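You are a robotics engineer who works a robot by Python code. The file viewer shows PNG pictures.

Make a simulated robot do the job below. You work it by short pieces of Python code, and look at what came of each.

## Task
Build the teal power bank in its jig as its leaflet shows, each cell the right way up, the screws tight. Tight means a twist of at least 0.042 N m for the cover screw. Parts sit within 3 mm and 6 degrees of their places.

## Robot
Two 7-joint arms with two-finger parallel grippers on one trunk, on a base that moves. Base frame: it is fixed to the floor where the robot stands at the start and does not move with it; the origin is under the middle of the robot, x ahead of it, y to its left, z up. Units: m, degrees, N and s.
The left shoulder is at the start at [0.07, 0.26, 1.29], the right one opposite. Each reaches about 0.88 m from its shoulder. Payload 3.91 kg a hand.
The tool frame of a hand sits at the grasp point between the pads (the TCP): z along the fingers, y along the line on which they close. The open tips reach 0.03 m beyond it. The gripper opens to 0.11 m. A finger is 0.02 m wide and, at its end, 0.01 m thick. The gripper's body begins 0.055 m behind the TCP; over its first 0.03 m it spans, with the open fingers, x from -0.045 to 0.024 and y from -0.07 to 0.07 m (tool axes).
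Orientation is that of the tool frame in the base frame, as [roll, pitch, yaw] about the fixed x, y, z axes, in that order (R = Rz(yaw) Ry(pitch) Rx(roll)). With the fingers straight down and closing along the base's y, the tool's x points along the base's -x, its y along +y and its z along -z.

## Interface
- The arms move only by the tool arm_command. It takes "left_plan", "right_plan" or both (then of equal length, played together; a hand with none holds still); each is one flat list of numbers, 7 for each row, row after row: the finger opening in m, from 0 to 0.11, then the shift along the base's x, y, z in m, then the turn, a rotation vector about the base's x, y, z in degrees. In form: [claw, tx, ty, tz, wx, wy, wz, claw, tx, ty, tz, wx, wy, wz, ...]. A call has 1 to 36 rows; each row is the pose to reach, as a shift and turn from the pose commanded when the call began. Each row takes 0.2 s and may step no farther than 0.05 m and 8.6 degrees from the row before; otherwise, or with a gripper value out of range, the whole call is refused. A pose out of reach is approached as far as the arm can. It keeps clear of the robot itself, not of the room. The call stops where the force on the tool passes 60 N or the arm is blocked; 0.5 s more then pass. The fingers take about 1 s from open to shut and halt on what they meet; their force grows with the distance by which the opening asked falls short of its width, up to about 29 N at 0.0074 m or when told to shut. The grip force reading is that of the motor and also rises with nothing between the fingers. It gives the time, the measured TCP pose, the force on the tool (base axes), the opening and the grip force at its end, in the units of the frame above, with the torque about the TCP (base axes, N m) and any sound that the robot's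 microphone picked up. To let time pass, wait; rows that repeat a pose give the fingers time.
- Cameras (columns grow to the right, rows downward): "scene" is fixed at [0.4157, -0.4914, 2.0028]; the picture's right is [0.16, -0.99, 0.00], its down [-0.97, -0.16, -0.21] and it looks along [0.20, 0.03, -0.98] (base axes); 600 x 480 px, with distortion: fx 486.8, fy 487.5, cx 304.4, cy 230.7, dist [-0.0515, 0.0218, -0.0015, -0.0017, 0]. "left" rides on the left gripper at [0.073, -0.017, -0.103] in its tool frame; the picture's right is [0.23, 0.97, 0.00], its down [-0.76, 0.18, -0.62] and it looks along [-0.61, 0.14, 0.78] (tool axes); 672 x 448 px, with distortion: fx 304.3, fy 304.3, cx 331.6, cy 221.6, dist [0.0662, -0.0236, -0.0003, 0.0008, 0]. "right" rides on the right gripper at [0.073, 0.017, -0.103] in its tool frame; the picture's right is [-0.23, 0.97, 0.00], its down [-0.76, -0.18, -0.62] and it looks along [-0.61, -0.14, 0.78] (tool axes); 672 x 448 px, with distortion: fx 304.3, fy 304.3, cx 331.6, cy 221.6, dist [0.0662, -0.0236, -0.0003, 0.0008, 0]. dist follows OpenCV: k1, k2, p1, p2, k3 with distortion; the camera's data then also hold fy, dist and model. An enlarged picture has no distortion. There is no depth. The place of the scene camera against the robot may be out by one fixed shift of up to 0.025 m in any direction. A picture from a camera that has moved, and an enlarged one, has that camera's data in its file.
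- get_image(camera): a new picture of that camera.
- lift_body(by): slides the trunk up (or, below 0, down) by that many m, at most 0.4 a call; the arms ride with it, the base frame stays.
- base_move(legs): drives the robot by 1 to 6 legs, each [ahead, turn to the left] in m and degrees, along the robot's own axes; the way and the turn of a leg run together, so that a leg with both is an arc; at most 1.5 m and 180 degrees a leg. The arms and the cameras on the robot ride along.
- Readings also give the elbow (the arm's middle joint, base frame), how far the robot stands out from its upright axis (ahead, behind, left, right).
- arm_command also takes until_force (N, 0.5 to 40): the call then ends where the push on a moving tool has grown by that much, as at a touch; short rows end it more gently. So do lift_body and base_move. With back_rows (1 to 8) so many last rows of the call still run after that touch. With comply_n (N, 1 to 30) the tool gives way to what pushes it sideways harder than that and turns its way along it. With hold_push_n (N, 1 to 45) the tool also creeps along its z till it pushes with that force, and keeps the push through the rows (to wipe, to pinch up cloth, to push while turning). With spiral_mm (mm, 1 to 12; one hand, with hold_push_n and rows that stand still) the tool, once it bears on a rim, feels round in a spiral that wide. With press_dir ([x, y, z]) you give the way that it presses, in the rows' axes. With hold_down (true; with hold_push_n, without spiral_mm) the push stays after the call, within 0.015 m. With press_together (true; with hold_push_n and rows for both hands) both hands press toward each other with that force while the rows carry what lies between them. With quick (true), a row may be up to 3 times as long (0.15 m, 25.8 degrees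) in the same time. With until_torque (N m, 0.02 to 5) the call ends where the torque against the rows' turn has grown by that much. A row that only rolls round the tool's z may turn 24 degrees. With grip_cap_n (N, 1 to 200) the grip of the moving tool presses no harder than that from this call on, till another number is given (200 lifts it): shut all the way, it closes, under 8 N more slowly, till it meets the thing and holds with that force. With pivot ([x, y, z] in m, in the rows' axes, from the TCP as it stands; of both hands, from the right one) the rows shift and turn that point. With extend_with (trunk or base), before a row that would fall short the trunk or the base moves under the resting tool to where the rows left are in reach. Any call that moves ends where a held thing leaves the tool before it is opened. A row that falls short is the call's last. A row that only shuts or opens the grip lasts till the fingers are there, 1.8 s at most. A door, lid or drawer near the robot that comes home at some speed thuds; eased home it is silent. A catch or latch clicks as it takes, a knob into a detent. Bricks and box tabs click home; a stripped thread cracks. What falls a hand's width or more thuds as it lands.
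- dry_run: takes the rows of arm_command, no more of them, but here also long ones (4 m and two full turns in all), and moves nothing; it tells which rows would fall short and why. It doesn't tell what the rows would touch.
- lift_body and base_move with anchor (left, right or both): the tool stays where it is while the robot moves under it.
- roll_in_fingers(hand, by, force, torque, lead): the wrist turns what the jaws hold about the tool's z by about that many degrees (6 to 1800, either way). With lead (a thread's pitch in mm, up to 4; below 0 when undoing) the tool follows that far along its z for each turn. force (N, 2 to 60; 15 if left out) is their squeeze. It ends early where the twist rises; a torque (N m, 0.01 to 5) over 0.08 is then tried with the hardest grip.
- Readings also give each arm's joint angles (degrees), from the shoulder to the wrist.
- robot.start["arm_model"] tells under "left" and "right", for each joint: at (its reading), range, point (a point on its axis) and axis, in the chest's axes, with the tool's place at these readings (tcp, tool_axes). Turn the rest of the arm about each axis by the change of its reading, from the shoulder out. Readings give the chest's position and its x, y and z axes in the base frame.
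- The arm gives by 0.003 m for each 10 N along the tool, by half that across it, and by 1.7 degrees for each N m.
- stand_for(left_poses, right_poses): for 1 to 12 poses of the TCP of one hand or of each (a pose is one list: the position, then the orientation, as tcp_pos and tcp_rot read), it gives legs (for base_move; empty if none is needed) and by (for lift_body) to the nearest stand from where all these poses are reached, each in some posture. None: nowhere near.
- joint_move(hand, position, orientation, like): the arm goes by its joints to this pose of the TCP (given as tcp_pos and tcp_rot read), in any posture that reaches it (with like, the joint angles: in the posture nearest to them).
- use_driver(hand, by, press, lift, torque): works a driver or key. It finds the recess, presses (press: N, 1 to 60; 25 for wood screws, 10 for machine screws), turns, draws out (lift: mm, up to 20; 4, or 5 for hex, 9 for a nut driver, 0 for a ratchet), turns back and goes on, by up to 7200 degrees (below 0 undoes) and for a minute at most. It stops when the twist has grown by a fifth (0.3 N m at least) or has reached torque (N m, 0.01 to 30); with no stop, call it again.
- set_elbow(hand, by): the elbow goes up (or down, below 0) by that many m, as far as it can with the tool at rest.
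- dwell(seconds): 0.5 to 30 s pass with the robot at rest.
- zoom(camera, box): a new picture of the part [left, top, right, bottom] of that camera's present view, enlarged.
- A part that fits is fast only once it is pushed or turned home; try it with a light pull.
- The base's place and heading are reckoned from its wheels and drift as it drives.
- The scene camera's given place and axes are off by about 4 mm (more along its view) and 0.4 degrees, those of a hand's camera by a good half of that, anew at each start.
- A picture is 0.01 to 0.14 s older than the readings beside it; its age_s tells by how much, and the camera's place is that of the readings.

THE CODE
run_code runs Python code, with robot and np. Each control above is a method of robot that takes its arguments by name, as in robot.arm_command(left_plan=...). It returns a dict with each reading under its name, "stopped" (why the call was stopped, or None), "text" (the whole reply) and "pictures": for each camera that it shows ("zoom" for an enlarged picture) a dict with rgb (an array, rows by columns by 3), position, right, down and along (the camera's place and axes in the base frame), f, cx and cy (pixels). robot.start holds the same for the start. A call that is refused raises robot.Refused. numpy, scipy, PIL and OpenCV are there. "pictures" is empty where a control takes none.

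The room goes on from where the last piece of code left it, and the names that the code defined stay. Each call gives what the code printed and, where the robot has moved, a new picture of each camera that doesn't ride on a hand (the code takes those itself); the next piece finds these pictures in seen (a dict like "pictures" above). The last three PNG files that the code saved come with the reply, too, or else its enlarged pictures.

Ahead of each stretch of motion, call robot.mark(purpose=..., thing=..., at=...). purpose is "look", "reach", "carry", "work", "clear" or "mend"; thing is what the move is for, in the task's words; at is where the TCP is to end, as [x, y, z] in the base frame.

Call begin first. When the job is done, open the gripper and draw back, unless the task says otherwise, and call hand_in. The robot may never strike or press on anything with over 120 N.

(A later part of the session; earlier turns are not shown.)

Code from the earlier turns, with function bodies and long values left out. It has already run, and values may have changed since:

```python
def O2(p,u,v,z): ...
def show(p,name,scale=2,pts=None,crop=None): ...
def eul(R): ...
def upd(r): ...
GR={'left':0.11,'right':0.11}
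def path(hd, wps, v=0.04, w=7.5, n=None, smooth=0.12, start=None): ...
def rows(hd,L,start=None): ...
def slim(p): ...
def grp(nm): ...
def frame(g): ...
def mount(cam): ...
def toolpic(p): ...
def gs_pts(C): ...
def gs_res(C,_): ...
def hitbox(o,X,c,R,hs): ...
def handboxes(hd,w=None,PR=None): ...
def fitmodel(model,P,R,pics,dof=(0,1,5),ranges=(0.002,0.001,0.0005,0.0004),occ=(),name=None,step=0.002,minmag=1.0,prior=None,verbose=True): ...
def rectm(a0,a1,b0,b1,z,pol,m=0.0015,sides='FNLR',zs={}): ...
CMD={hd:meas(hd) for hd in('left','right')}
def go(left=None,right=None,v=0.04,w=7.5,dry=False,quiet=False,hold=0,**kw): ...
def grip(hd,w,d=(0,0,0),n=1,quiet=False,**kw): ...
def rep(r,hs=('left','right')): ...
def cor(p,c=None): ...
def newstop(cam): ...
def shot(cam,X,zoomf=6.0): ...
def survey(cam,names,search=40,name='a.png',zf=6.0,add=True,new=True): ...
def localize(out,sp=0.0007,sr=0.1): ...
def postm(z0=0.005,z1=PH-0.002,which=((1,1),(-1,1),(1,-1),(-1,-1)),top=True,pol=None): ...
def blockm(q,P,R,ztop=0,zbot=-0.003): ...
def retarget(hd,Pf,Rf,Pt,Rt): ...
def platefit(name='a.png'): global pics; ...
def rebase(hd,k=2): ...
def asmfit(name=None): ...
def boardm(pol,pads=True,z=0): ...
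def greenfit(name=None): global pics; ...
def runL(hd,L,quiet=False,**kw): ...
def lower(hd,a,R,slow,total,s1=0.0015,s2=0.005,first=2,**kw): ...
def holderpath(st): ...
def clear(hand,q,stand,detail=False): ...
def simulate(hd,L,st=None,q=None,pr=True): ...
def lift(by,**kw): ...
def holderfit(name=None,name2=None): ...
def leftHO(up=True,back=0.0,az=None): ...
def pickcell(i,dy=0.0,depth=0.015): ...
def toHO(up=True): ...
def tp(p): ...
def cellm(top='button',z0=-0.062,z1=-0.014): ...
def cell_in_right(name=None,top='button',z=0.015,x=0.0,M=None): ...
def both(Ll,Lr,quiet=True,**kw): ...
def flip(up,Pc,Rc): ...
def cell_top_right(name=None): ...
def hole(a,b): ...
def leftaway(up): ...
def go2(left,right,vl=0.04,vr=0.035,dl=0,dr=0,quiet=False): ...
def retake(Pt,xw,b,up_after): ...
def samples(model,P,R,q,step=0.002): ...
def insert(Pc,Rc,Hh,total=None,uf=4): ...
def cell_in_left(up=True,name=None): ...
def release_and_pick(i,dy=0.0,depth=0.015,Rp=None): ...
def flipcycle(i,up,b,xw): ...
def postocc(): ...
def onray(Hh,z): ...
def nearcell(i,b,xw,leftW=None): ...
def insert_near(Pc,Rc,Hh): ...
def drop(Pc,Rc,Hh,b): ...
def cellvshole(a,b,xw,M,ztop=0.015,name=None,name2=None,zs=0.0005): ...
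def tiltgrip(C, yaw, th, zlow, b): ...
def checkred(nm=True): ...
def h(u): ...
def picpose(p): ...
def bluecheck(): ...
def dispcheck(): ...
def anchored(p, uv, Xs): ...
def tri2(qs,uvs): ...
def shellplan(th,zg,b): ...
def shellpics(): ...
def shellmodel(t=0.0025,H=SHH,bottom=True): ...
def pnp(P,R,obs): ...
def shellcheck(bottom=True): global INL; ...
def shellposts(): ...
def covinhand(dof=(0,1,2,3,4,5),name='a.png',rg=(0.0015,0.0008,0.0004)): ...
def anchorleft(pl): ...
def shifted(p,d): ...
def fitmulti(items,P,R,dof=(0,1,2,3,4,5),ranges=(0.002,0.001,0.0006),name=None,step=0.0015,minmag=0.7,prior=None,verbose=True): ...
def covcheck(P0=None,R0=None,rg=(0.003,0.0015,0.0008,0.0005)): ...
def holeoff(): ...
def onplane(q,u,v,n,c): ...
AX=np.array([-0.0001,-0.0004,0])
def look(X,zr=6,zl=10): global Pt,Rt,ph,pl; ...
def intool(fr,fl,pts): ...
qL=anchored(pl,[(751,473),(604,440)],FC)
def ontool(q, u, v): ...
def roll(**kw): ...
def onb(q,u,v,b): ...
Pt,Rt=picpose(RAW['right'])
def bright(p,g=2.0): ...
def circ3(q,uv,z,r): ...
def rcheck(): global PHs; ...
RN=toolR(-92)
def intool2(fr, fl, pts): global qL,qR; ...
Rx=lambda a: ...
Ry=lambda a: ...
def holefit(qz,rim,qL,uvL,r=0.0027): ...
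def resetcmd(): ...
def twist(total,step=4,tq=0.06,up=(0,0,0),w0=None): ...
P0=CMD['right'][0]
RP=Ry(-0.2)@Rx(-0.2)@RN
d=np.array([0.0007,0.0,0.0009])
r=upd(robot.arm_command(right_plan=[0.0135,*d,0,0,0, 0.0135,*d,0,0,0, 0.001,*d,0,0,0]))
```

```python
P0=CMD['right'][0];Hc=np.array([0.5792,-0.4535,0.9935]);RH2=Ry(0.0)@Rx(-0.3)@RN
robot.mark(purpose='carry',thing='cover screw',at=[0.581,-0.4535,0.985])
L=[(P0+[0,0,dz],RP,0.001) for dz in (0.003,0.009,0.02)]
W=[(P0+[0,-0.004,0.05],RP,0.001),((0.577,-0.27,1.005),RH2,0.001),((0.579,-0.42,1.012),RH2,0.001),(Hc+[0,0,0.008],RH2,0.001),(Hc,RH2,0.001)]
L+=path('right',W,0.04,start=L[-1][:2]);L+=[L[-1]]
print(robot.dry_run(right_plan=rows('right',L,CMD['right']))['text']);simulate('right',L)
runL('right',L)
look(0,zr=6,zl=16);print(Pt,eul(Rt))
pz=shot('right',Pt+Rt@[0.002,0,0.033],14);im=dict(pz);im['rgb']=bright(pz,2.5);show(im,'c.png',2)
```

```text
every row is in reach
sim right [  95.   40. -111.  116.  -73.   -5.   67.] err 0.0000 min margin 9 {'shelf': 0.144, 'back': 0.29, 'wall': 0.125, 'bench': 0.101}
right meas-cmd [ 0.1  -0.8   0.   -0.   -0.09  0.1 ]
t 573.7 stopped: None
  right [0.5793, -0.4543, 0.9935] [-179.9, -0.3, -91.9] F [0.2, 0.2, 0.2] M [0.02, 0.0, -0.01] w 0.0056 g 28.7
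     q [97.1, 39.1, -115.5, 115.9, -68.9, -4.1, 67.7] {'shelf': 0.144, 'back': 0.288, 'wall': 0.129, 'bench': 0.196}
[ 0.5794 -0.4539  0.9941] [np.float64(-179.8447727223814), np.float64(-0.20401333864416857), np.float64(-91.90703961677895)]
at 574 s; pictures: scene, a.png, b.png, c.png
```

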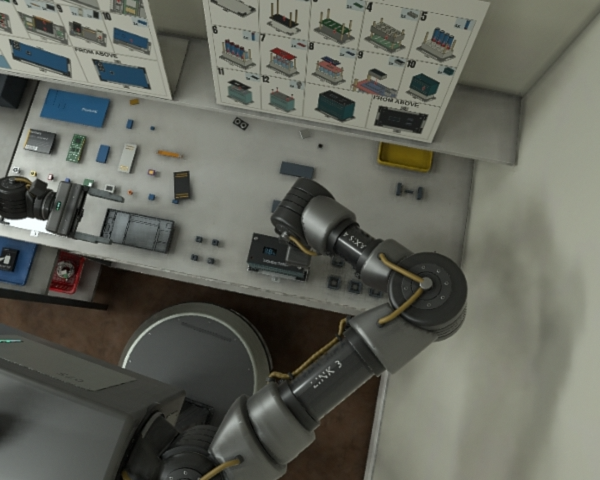

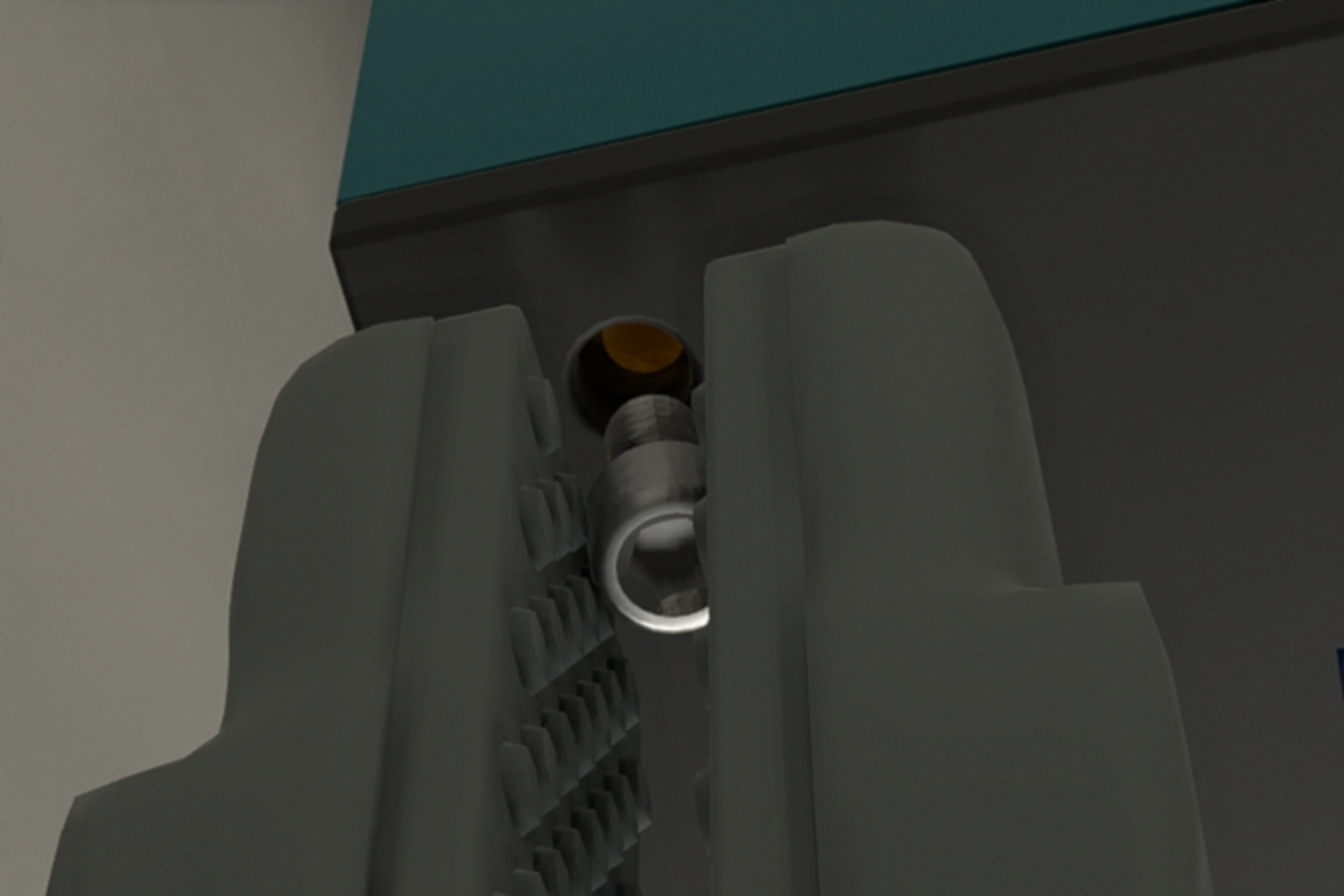

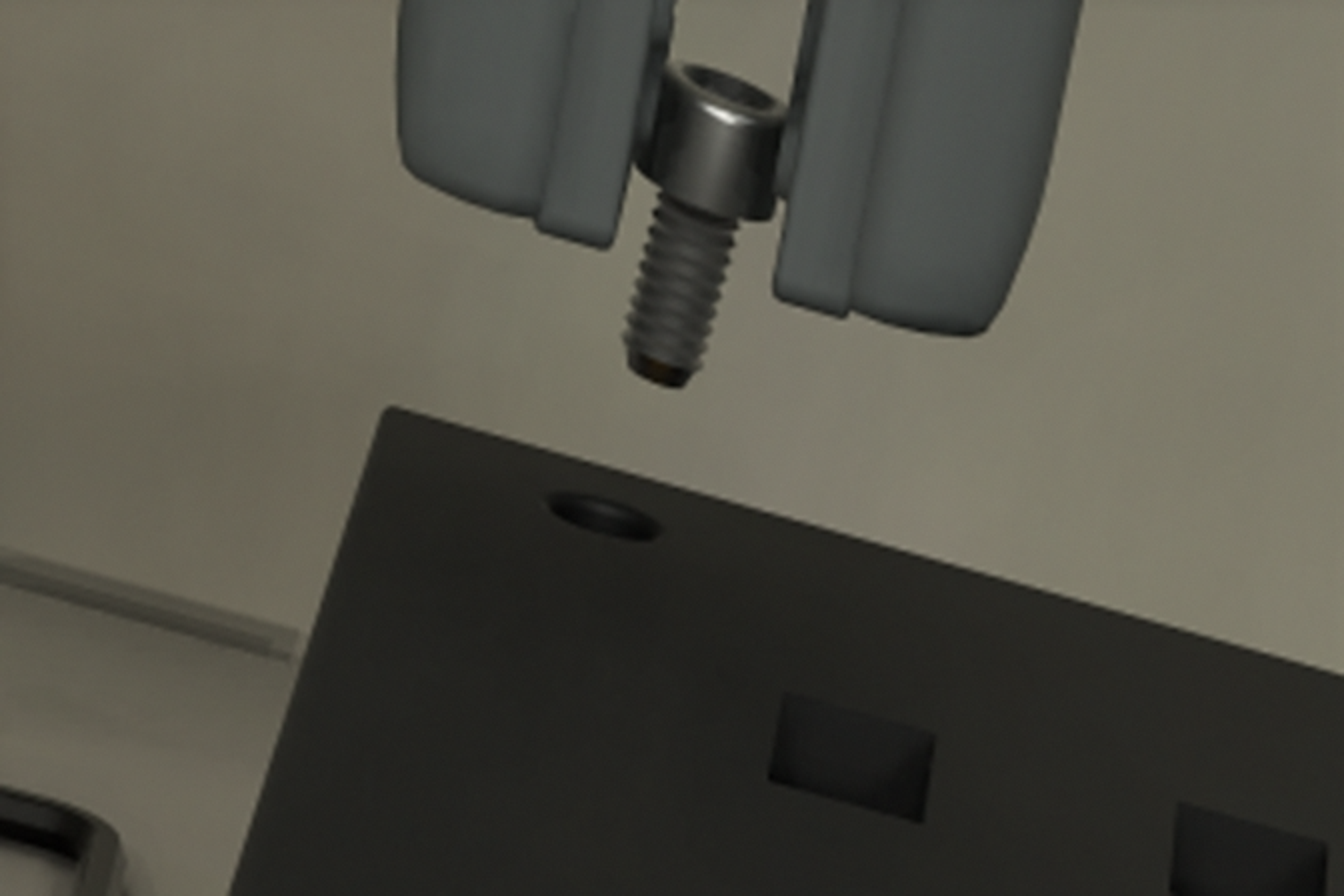

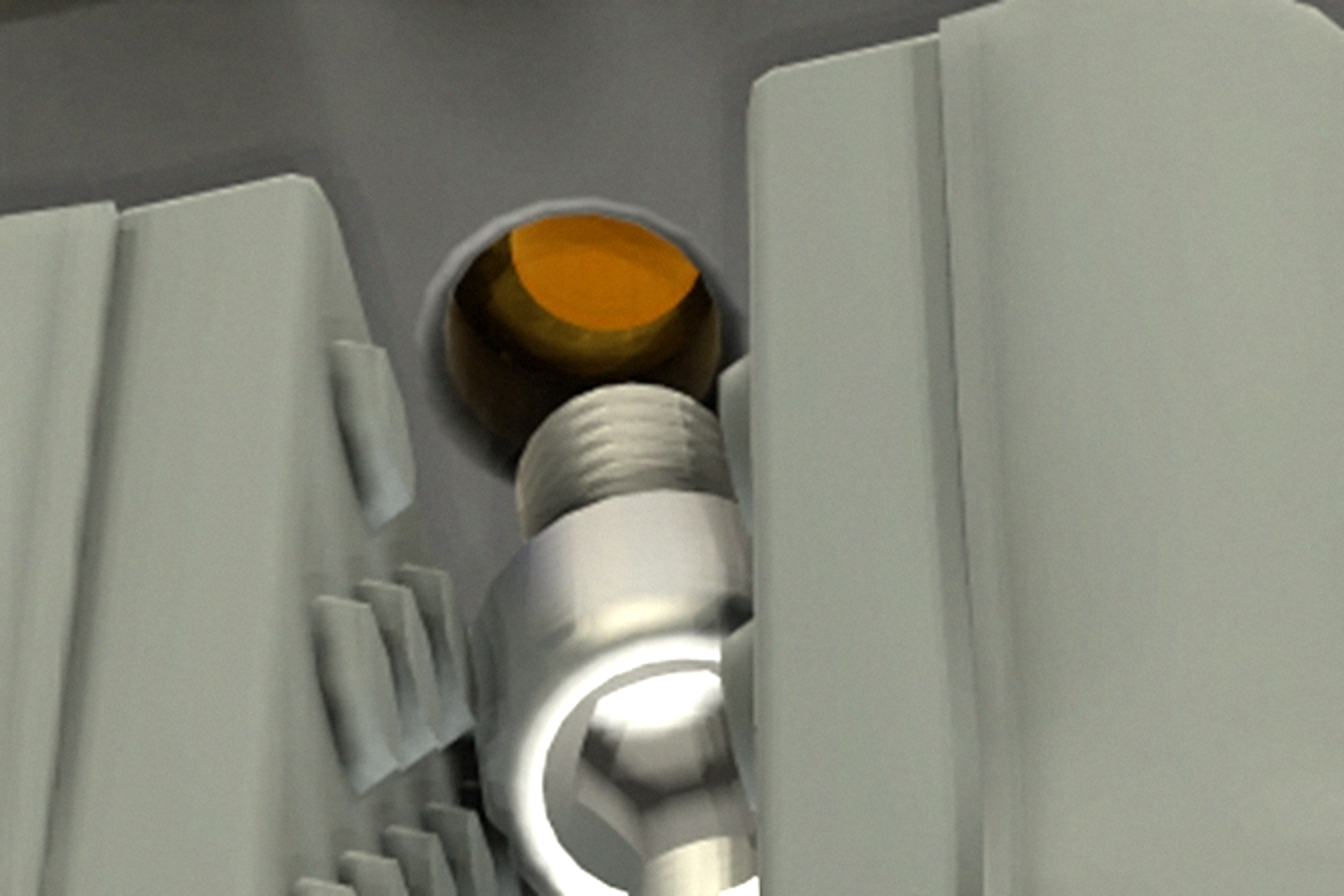

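```python
o=intool2([(519,305),(706,263)],[(609,249),(774,294)],[('head',(677,567),(727,89)),('tip',(654,430),(659,374))])
qz=cor(pz)
Hh=holefit(qz,[(420,330),(445,258),(505,214),(580,198),(660,215),(725,268)],qL,(604,517),r=0.0029)
print(Hh,(Rt.T@(Hh-Pt)-AX)*1e3)
B=circ3(qz,[(h(u),h(v)) for u,v in [(511,238),(520,283),(555,317),(610,331),(665,315),(698,275)]],Hh[2]-0.004,0.00172);print('bore',(Rt.T@(B-Pt)-AX)*1e3)
tipw=Pt+Rt@(o[1]+AX);print('tip',tipw,'move',(Hh-tipw)*1e3,(B-tipw)*1e3)
```

```text
corners [[9.9, -4.05, 29.8], [9.95, 3.29, 29.8]]
left shift [1.29 0.99 0.  ]
head [ 0.21  0.15 24.95]
tip [ 0.3  -0.7  36.23]
res [-0.1  -0.04 -0.06 -0.02  0.1   0.24  0.17  0.05]
[ 0.5818 -0.4539  0.9519] [-0.1252 -1.9168 42.1786]
bore [-0.38   -1.4029 46.1764]
tip [ 0.5806 -0.4542  0.9579] move [ 1.2418  0.3651 -5.9437] [ 0.747   0.6223 -9.9437]
at 574 s; pictures: none, as the robot has not moved
```

```python
P0=CMD['right'][0];RT=Ry(3.5)@Rx(0.2)@RH2
dtip=(RT@RH2.T-np.eye(3))@(tipw-Pt)
go(right=[(P0+np.array([0.0006,0.0005,-0.0040])-dtip,RT,0.001)],v=0.01,hold=1)
look(0,zr=6,zl=16);print(Pt,eul(Rt))
pz=shot('right',Pt+Rt@[0.002,0,0.033],14);im=dict(pz);im['rgb']=bright(pz,2.5);show(im,'c.png',2)
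```

```text
right meas-cmd [-0.61  0.13 -0.41  0.02  0.   -0.01]
t 574.6 stopped: None
  right [0.5814, -0.453, 0.9891] [176.5, -0.2, -92.0] F [0.1, -0.3, -0.2] M [-0.01, 0.0, 0.02] w 0.0056 g 29.3
     q [96.5, 37.7, -115.5, 112.4, -69.6, -0.2, 65.9] {'shelf': 0.132, 'back': 0.278, 'wall': 0.135, 'bench': 0.191}
[ 0.5801 -0.4531  0.9882] [np.float64(176.67276210117583), np.float64(-0.13424718413404435), np.float64(-92.04632145432349)]
at 575 s; pictures: scene, a.png, b.png, c.png
```

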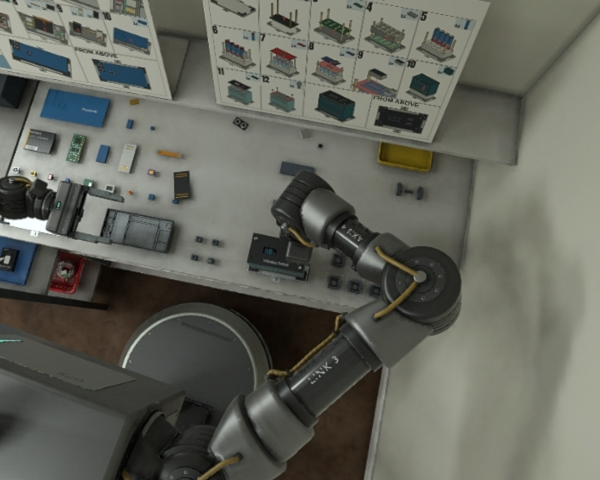

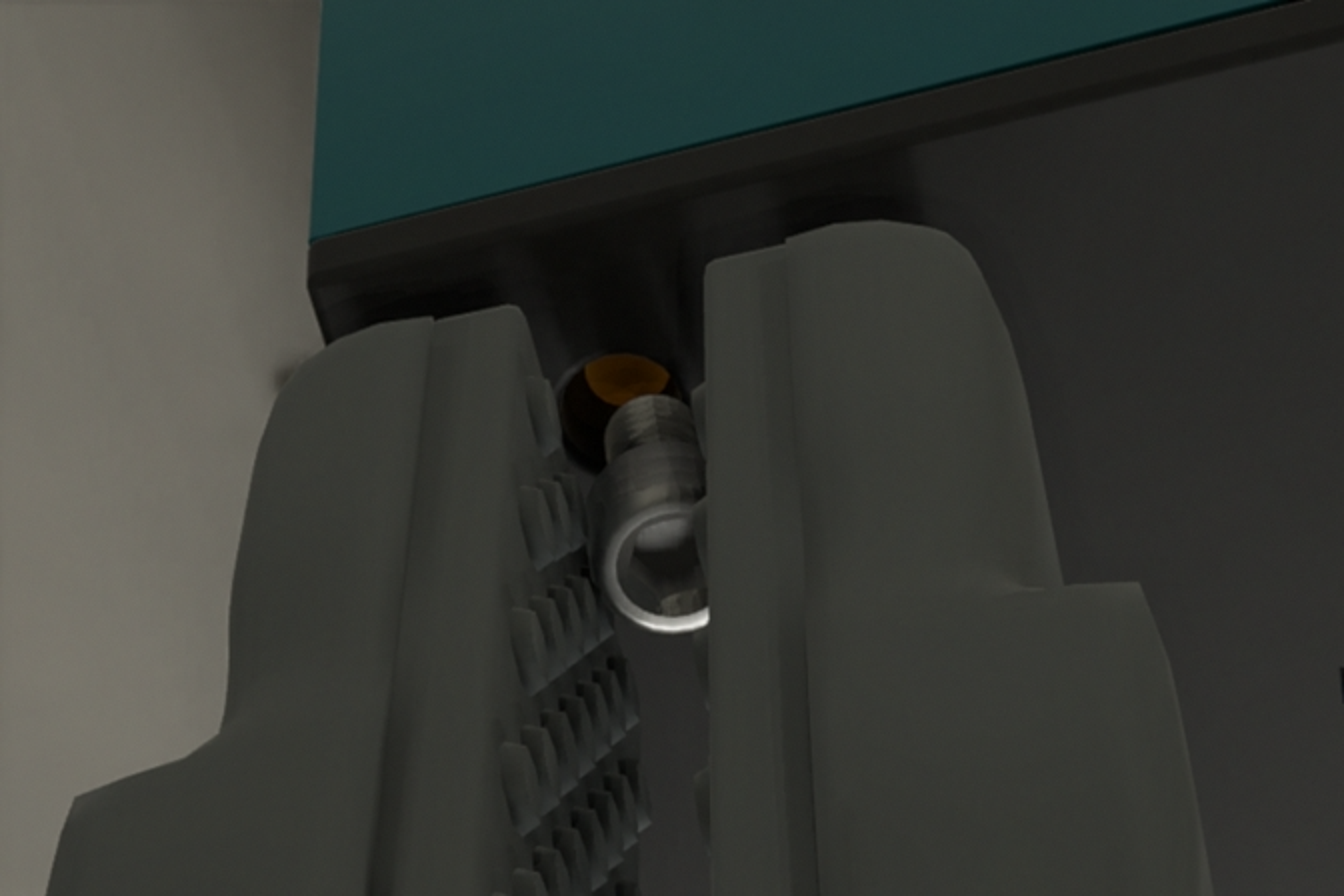

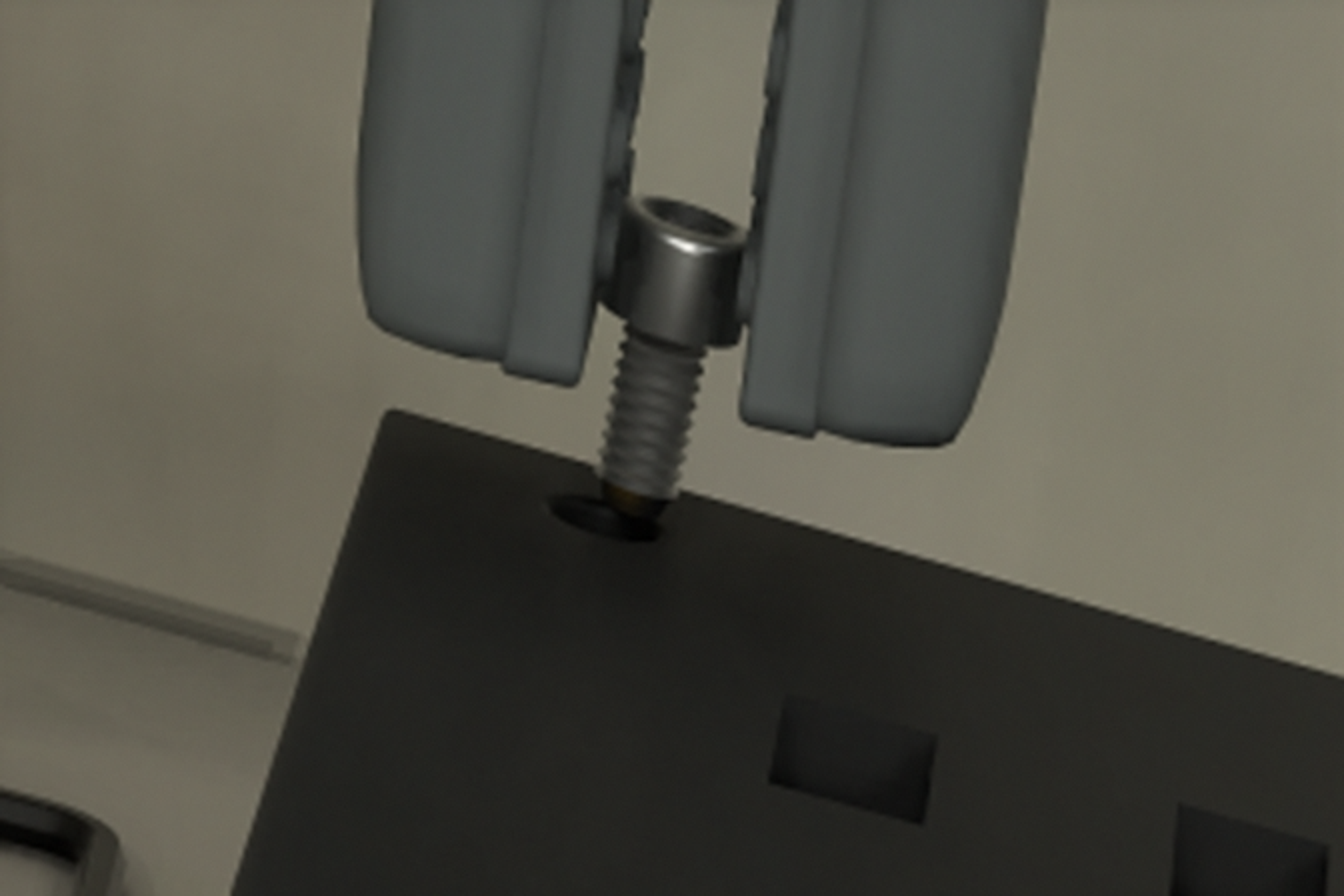

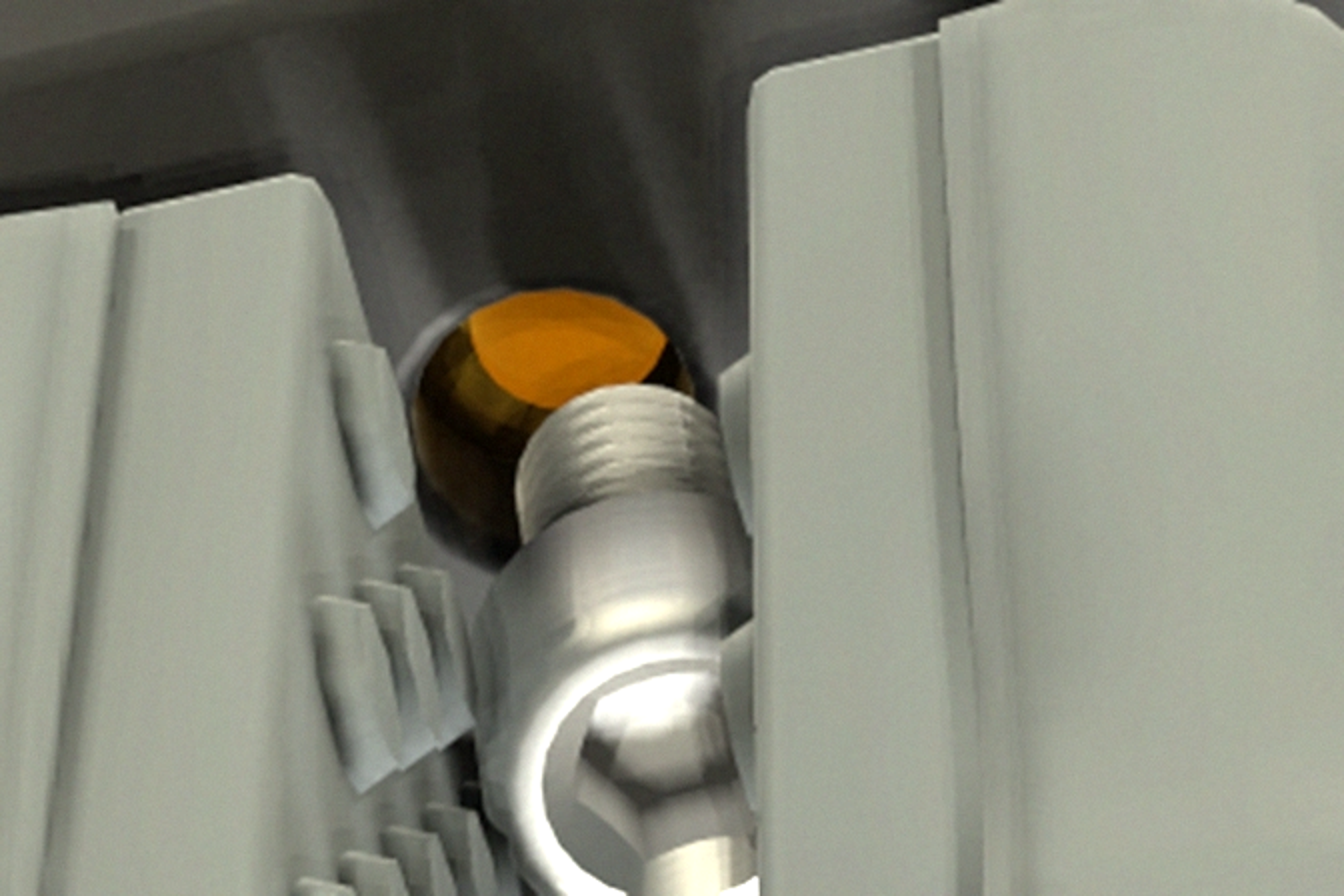

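```python
o=intool2([(519,305),(706,263)],[(577,387),(741,420)],[('head',(677,567),(688,219)),('tip',(654,430),(635,504))])
qz=cor(pz)
Hh=holefit(qz,[(398,375),(430,325),(480,290)],qL,(605,519),r=0.0029)
B=circ3(qz,[(h(u),h(v)) for u,v in [(468,320),(482,365),(515,396),(555,406),(645,379),(667,343)]],Hh[2]-0.004,0.00172);print('bore',(Rt.T@(B-Pt)-AX)*1e3)
tipw=Pt+Rt@(o[1]+AX);print('tip',tipw,'move',(Hh-tipw)*1e3,(B-tipw)*1e3,'axis',(Rt@(o[1]-o[0]))*1e3)
```

```text
corners [[9.9, -4.05, 29.8], [9.95, 3.29, 29.8]]
left shift [0.4  5.71 0.  ]
head [ 0.25  0.14 24.87]
tip [ 0.31 -0.74 36.22]
res [-0.03 -0.    0.02  0.01  0.  ]
bore [ 0.7458 -1.7733 41.2134]
tip [ 0.5791 -0.4533  0.952 ] move [ 1.2257 -0.6255 -1.0403] [ 0.7258 -0.4787 -5.0403] axis [  0.2152  -0.091  -11.3829]
at 575 s; pictures: none, as the robot has not moved
```

```python
P0=CMD['right'][0]
r=lower('right',P0+[0.0009,-0.0005,0.0],RT,0.007,0.007,s1=0.001,first=1,until_force=2.5)
look(0,zr=6,zl=16);print(Pt,eul(Rt),CMD['right'][0])
```

```text
t 577.0 stopped: stopped in row 8 (right hand): the force on the tool changed by as much as was asked; the commanded pose now lies on the row's line, as far along as the tool got
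  right [0.5826, -0.4538, 0.9836] [176.5, -0.2, -92.0] F [-0.7, -0.1, 1.0] M [-0.03, 0.03, -0.02] w 0.0056 g 28.7
     q [96.6, 37.3, -117.0, 111.8, -68.2, -0.4, 65.5] {'shelf': 0.131, 'back': 0.277, 'wall': 0.137, 'bench': 0.185}
[ 0.5817 -0.4537  0.9832] [np.float64(176.6627591858076), np.float64(-0.07934092859732085), np.float64(-92.04397926532626)] [ 0.5829 -0.4536  0.9836]
at 577 s; pictures: scene, a.png, b.png
```

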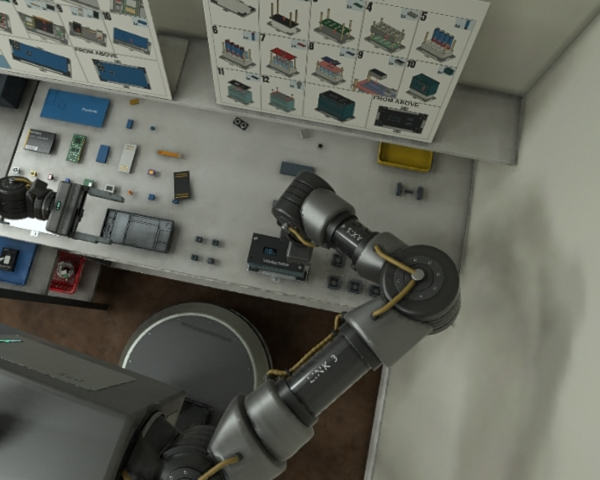

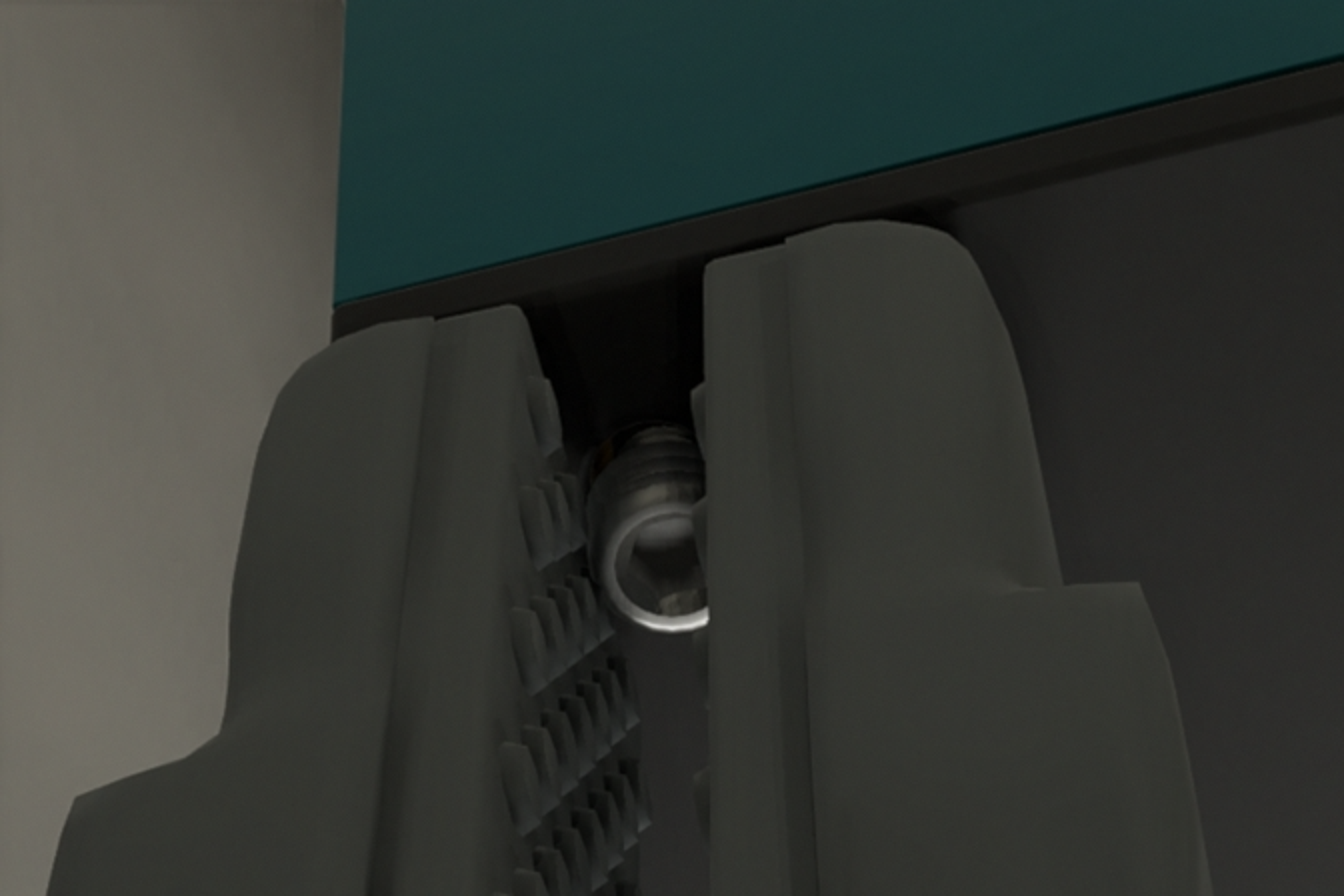

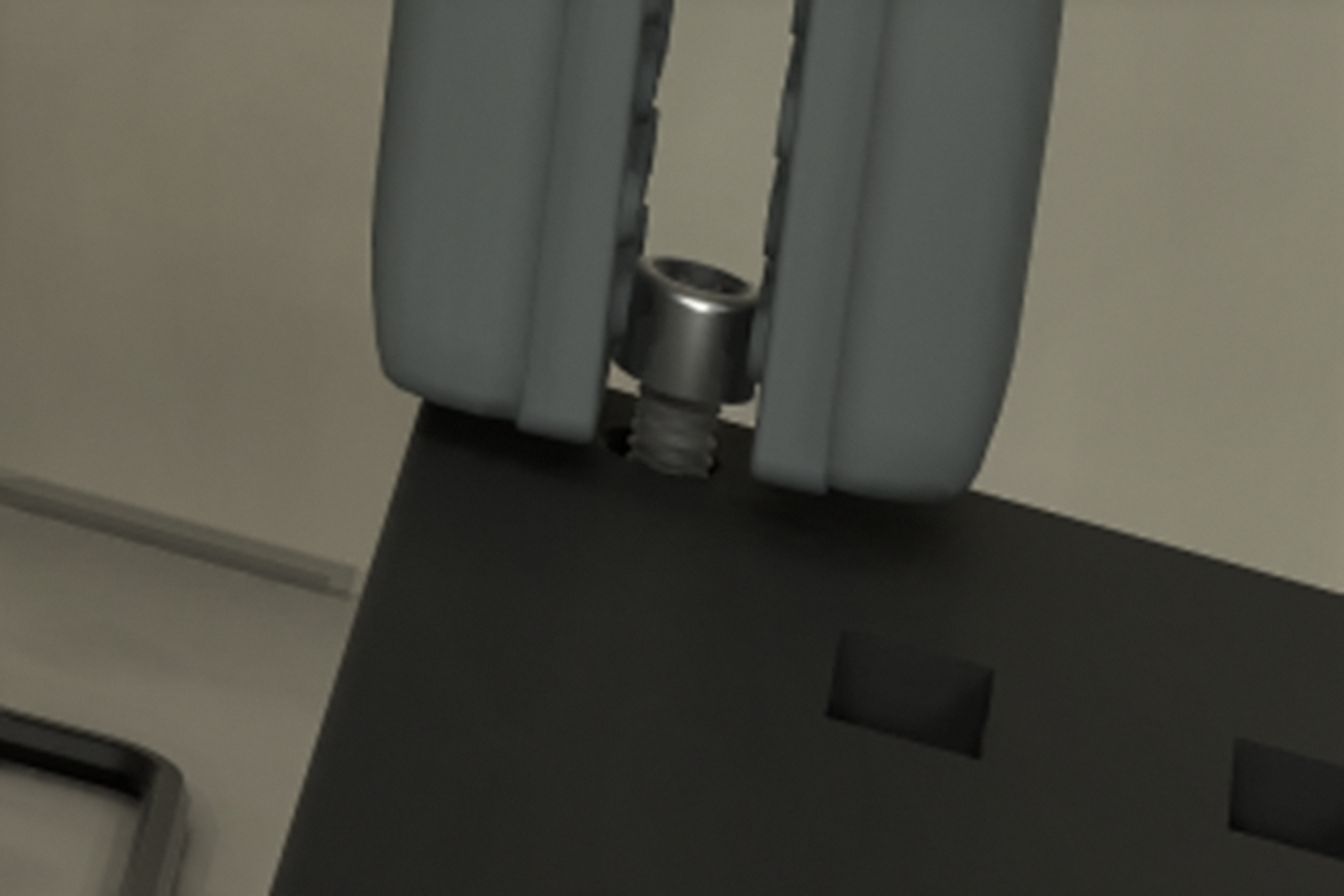

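```python
robot.mark(purpose='work',thing='cover screw',at=[0.5812,-0.4537,0.9845])
P0=CMD['right'][0];RV=Rx(0.2)@RH2
dh=(RV@RT.T-np.eye(3))@(RT@[0,0,0.025])
P1=P0-dh+[0.0,-0.0002,0.0012]
L=[(P0,RT,0.014),(P1,RV,0.014),(P1,RV,0.014)]
runL('right',L)
look(0,zr=6,zl=16);print(Pt,eul(Rt))
```

```text
right meas-cmd [-0.29  0.93  0.54  0.19 -0.3   0.  ]
t 578.5 stopped: None
  right [0.5811, -0.4529, 0.9854] [-179.7, 0.1, -92.0] F [0.0, 0.1, 0.7] M [0.01, 0.02, 0.02] w 0.0137 g 0.0
     q [96.7, 38.8, -116.7, 115.1, -67.3, -4.7, 67.1] {'shelf': 0.144, 'back': 0.289, 'wall': 0.13, 'bench': 0.188}
[ 0.5799 -0.4546  0.9843] [np.float64(-179.74618543046324), np.float64(0.18756068465858874), np.float64(-92.04938942506536)]
at 578 s; pictures: scene, a.png, b.png
```

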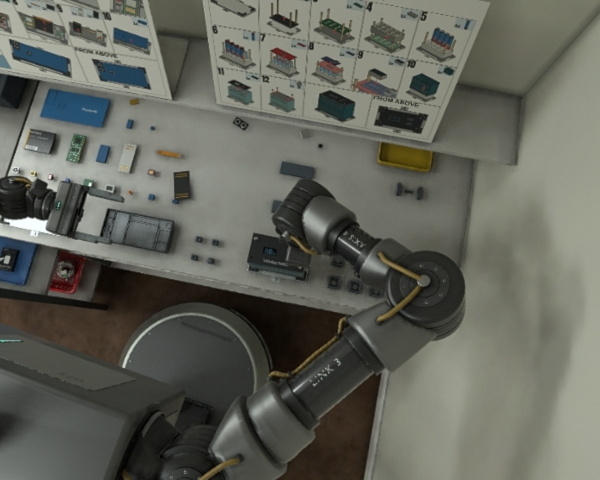

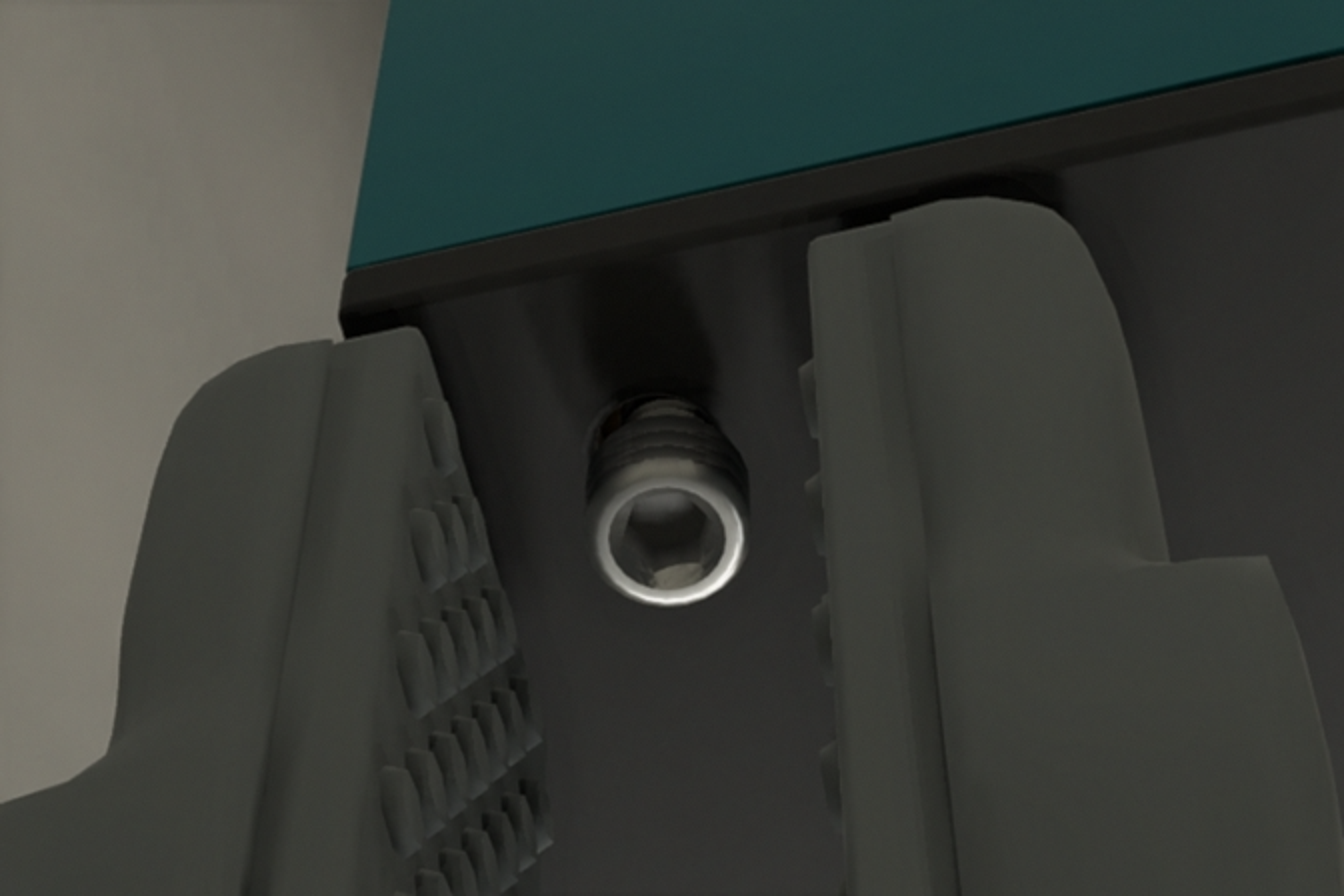

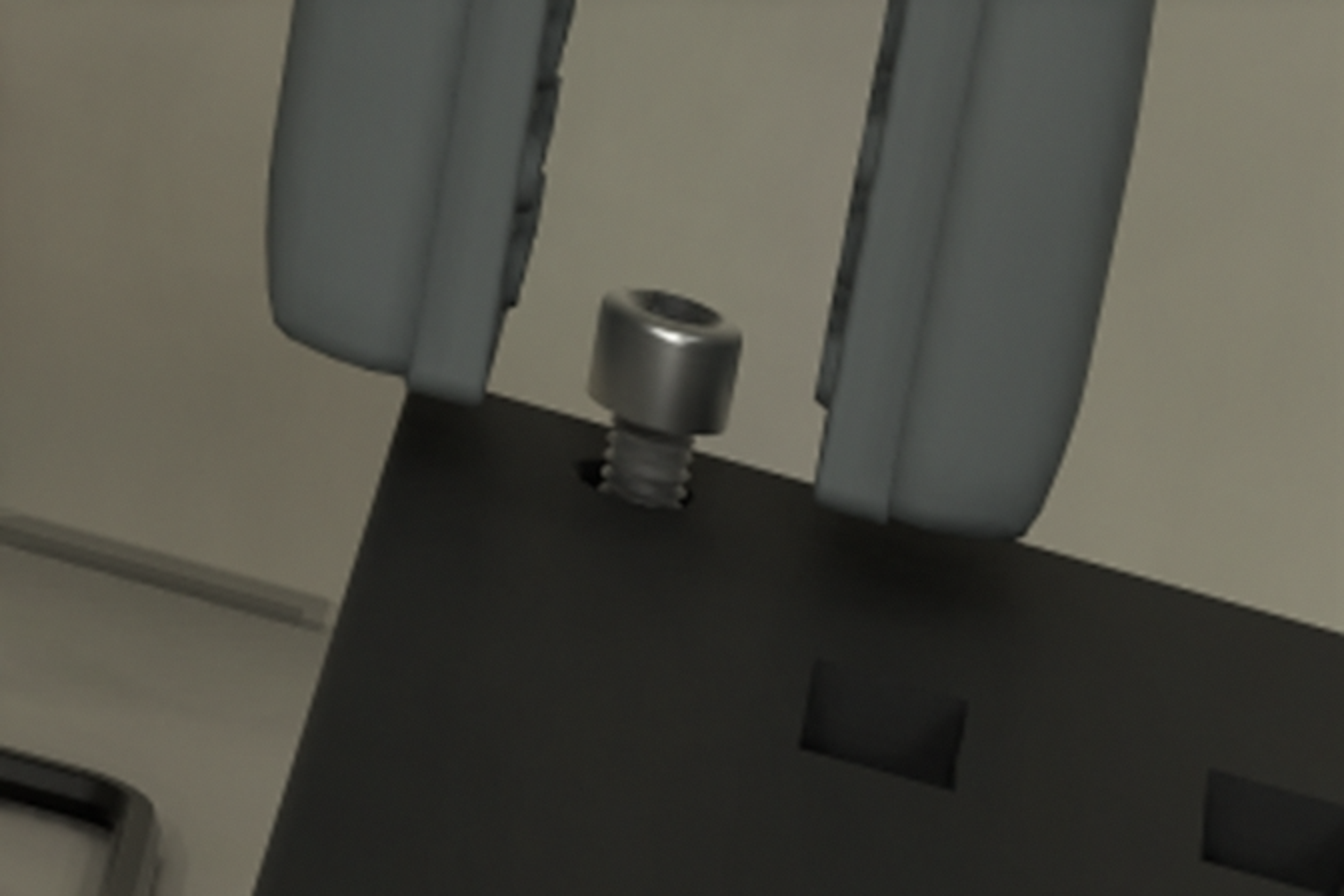

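```python
o=intool2([(415,328),(809,241)],[(482,405),(816,500)],[('head',(669,538),(677,309))])
def clearance(o,u,v):
    Hd=Pt+Rt@(o[0]+AX);d_=O2(qL,u,v,0)-qL['position'];X=qL['position']+d_*(Hd[1]-qL['position'][1])/d_[1];print('head over cover',round((Hd[2]-X[2])*1e3,2),'tips over cover',round((Hd[2]-X[2]+o[0][2]-0.0298)*1e3,2))
clearance(o,634,484)
```

```text
corners [[9.89, -8.18, 29.8], [9.93, 7.28, 29.8]]
left shift [0.25 4.96 0.  ]
head [ 0.69 -0.04 26.45]
head over cover 7.16 tips over cover 3.81
at 578 s; pictures: none, as the robot has not moved
```

```python
r=grip('right',0.014,d=(0.0,-0.0006,0.0))
r=roll(by=1100,lead=0.35,torque=0.06)
look(0,zr=6,zl=16);print(Pt,eul(Rt))
```

```text
t 578.9 stopped: None
  right [0.5814, -0.4552, 0.9842] [-179.8, 0.1, -92.0] F [0.0, 0.1, 0.3] M [-0.03, 0.0, -0.01] w 0.0137 g 0.1
     q [96.6, 38.9, -116.7, 115.0, -67.2, -4.7, 66.8] {'shelf': 0.144, 'back': 0.289, 'wall': 0.129, 'bench': 0.188}
t 640.4 stopped: None
  right [0.5808, -0.4533, 0.9816] [-179.3, 0.0, -113.1] F [0.6, -0.5, 0.4] M [-0.02, 0.02, 0.0] w 0.0128 g 0.0
     q [82.4, 41.6, -94.4, 113.7, -83.5, -9.6, 85.8] {'shelf': 0.139, 'back': 0.285, 'wall': 0.119, 'bench': 0.185}
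  > fingers rolled: 1100.0
  > strokes: 7
chest position: [0.1726, -0.1101, 1.322] ['fingers rolled: 1100.0', 'strokes: 7']
[ 0.5815 -0.4528  0.9812] [np.float64(-179.3861529379941), np.float64(0.1796374185906554), np.float64(-113.10925589415805)]
at 640 s; pictures: scene, a.png, b.png
```

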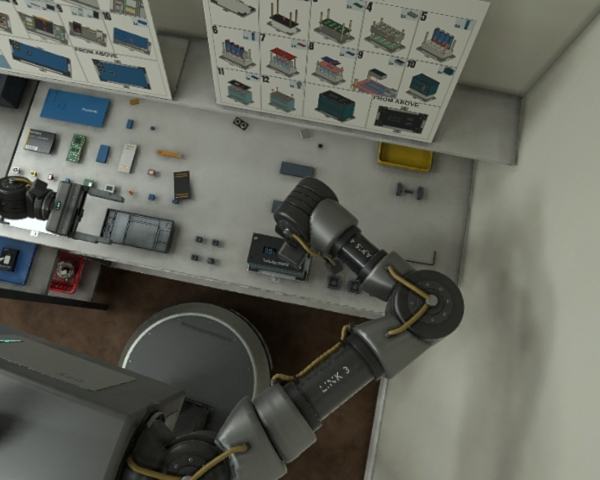

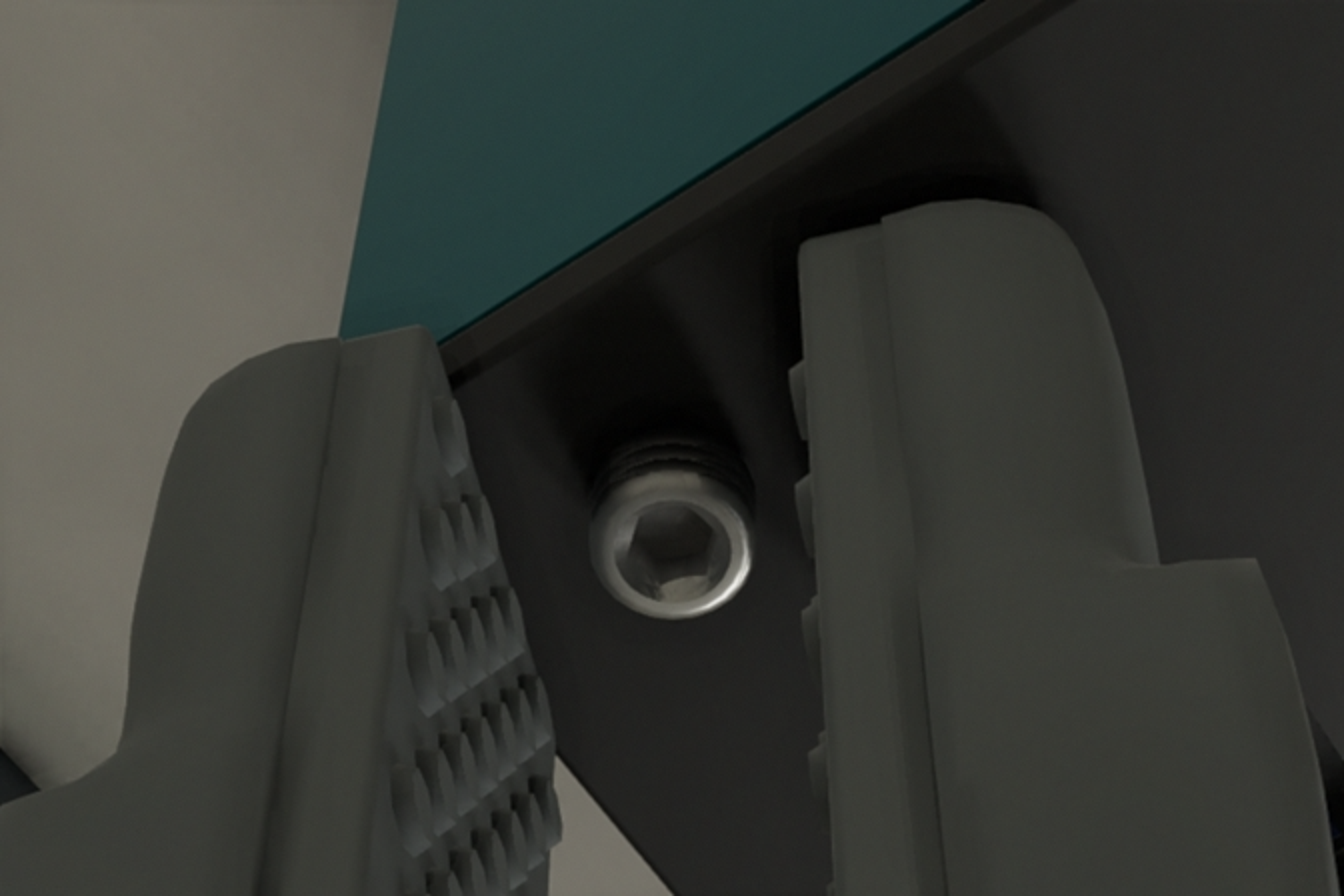

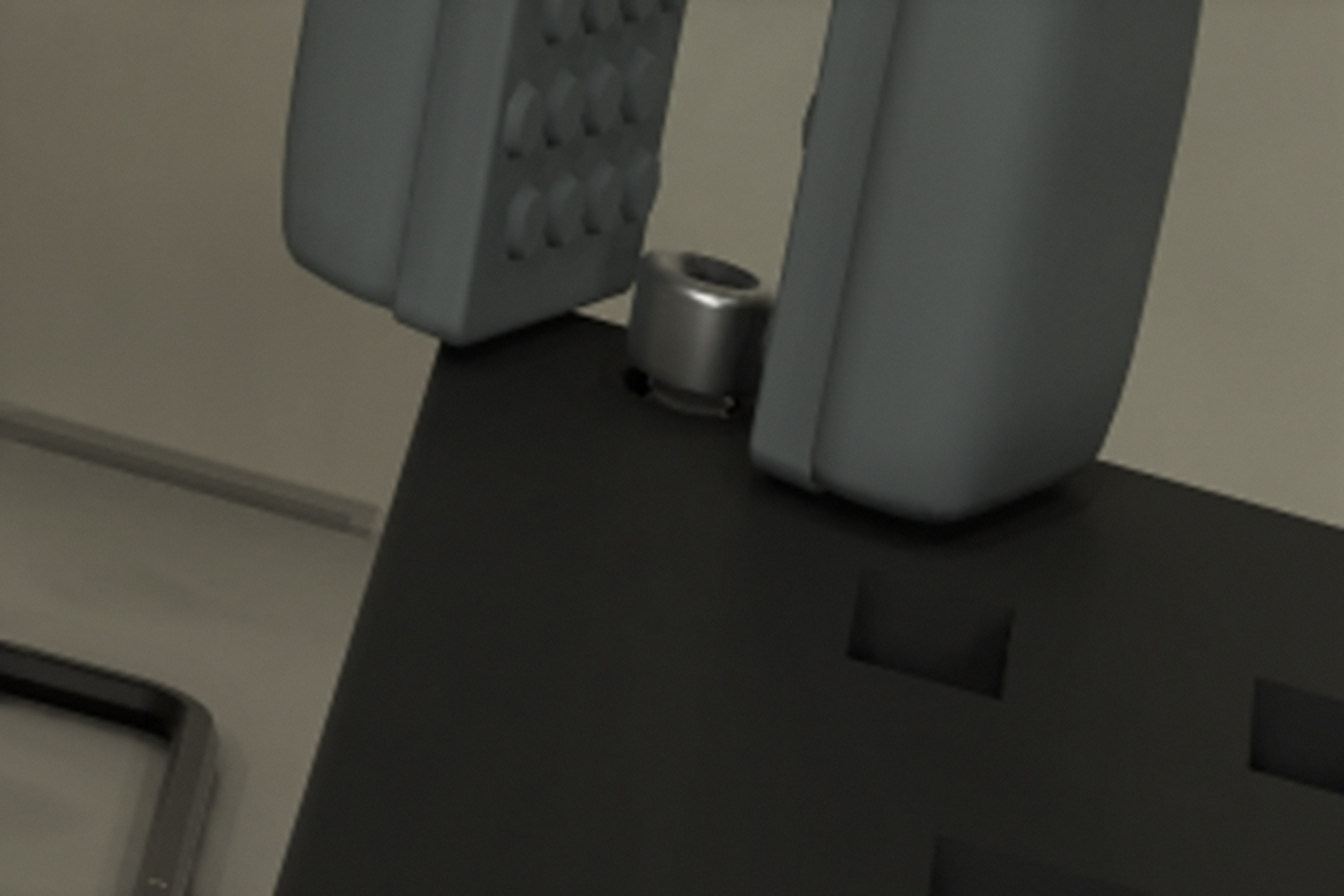

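```python
o=intool2([(429,325),(800,242)],[(463,347),(751,461)],[('head',(674,552),(713,271))]);clearance(o,683,394)
```

```text
corners [[9.89, -7.62, 29.8], [9.97, 6.94, 29.8]]
left shift [1.64 7.96 0.  ]
head [ 0.32 -0.01 25.82]
head over cover 5.01 tips over cover 1.02
at 640 s; pictures: none, as the robot has not moved
```

```python
r=upd(robot.arm_command(right_plan=[0.0128,0,0,0.0011,0,0,0]))
r=roll(by=900,lead=0.1,torque=0.06,force=30)
look(0,zr=6,zl=16);print(Pt,eul(Rt))
```

```text
t 700.8 stopped: the twist at the wrist rose to the torque asked for
  right [0.5822, -0.4531, 0.9829] [179.8, -0.3, -41.5] F [0.0, -0.1, 0.9] M [-0.02, 0.01, -0.01] w 0.0125 g 0.1
     q [81.6, 41.5, -92.9, 113.2, -84.8, -9.4, 13.8] {'shelf': 0.126, 'back': 0.272, 'wall': 0.119, 'bench': 0.184}
  > fingers rolled: 603.0
  > strokes: 7
  > stopped: the twist at the wrist rose to the torque asked for
chest position: [0.1727, -0.1107, 1.3199] ['fingers rolled: 603.0', 'strokes: 7', 'stopped: the twist at the wrist rose to the torque asked for']
[ 0.5815 -0.4546  0.9821] [np.float64(179.96124939837972), np.float64(-0.17317655200352458), np.float64(-41.534071308544405)]
at 701 s; pictures: scene, a.png, b.png
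```

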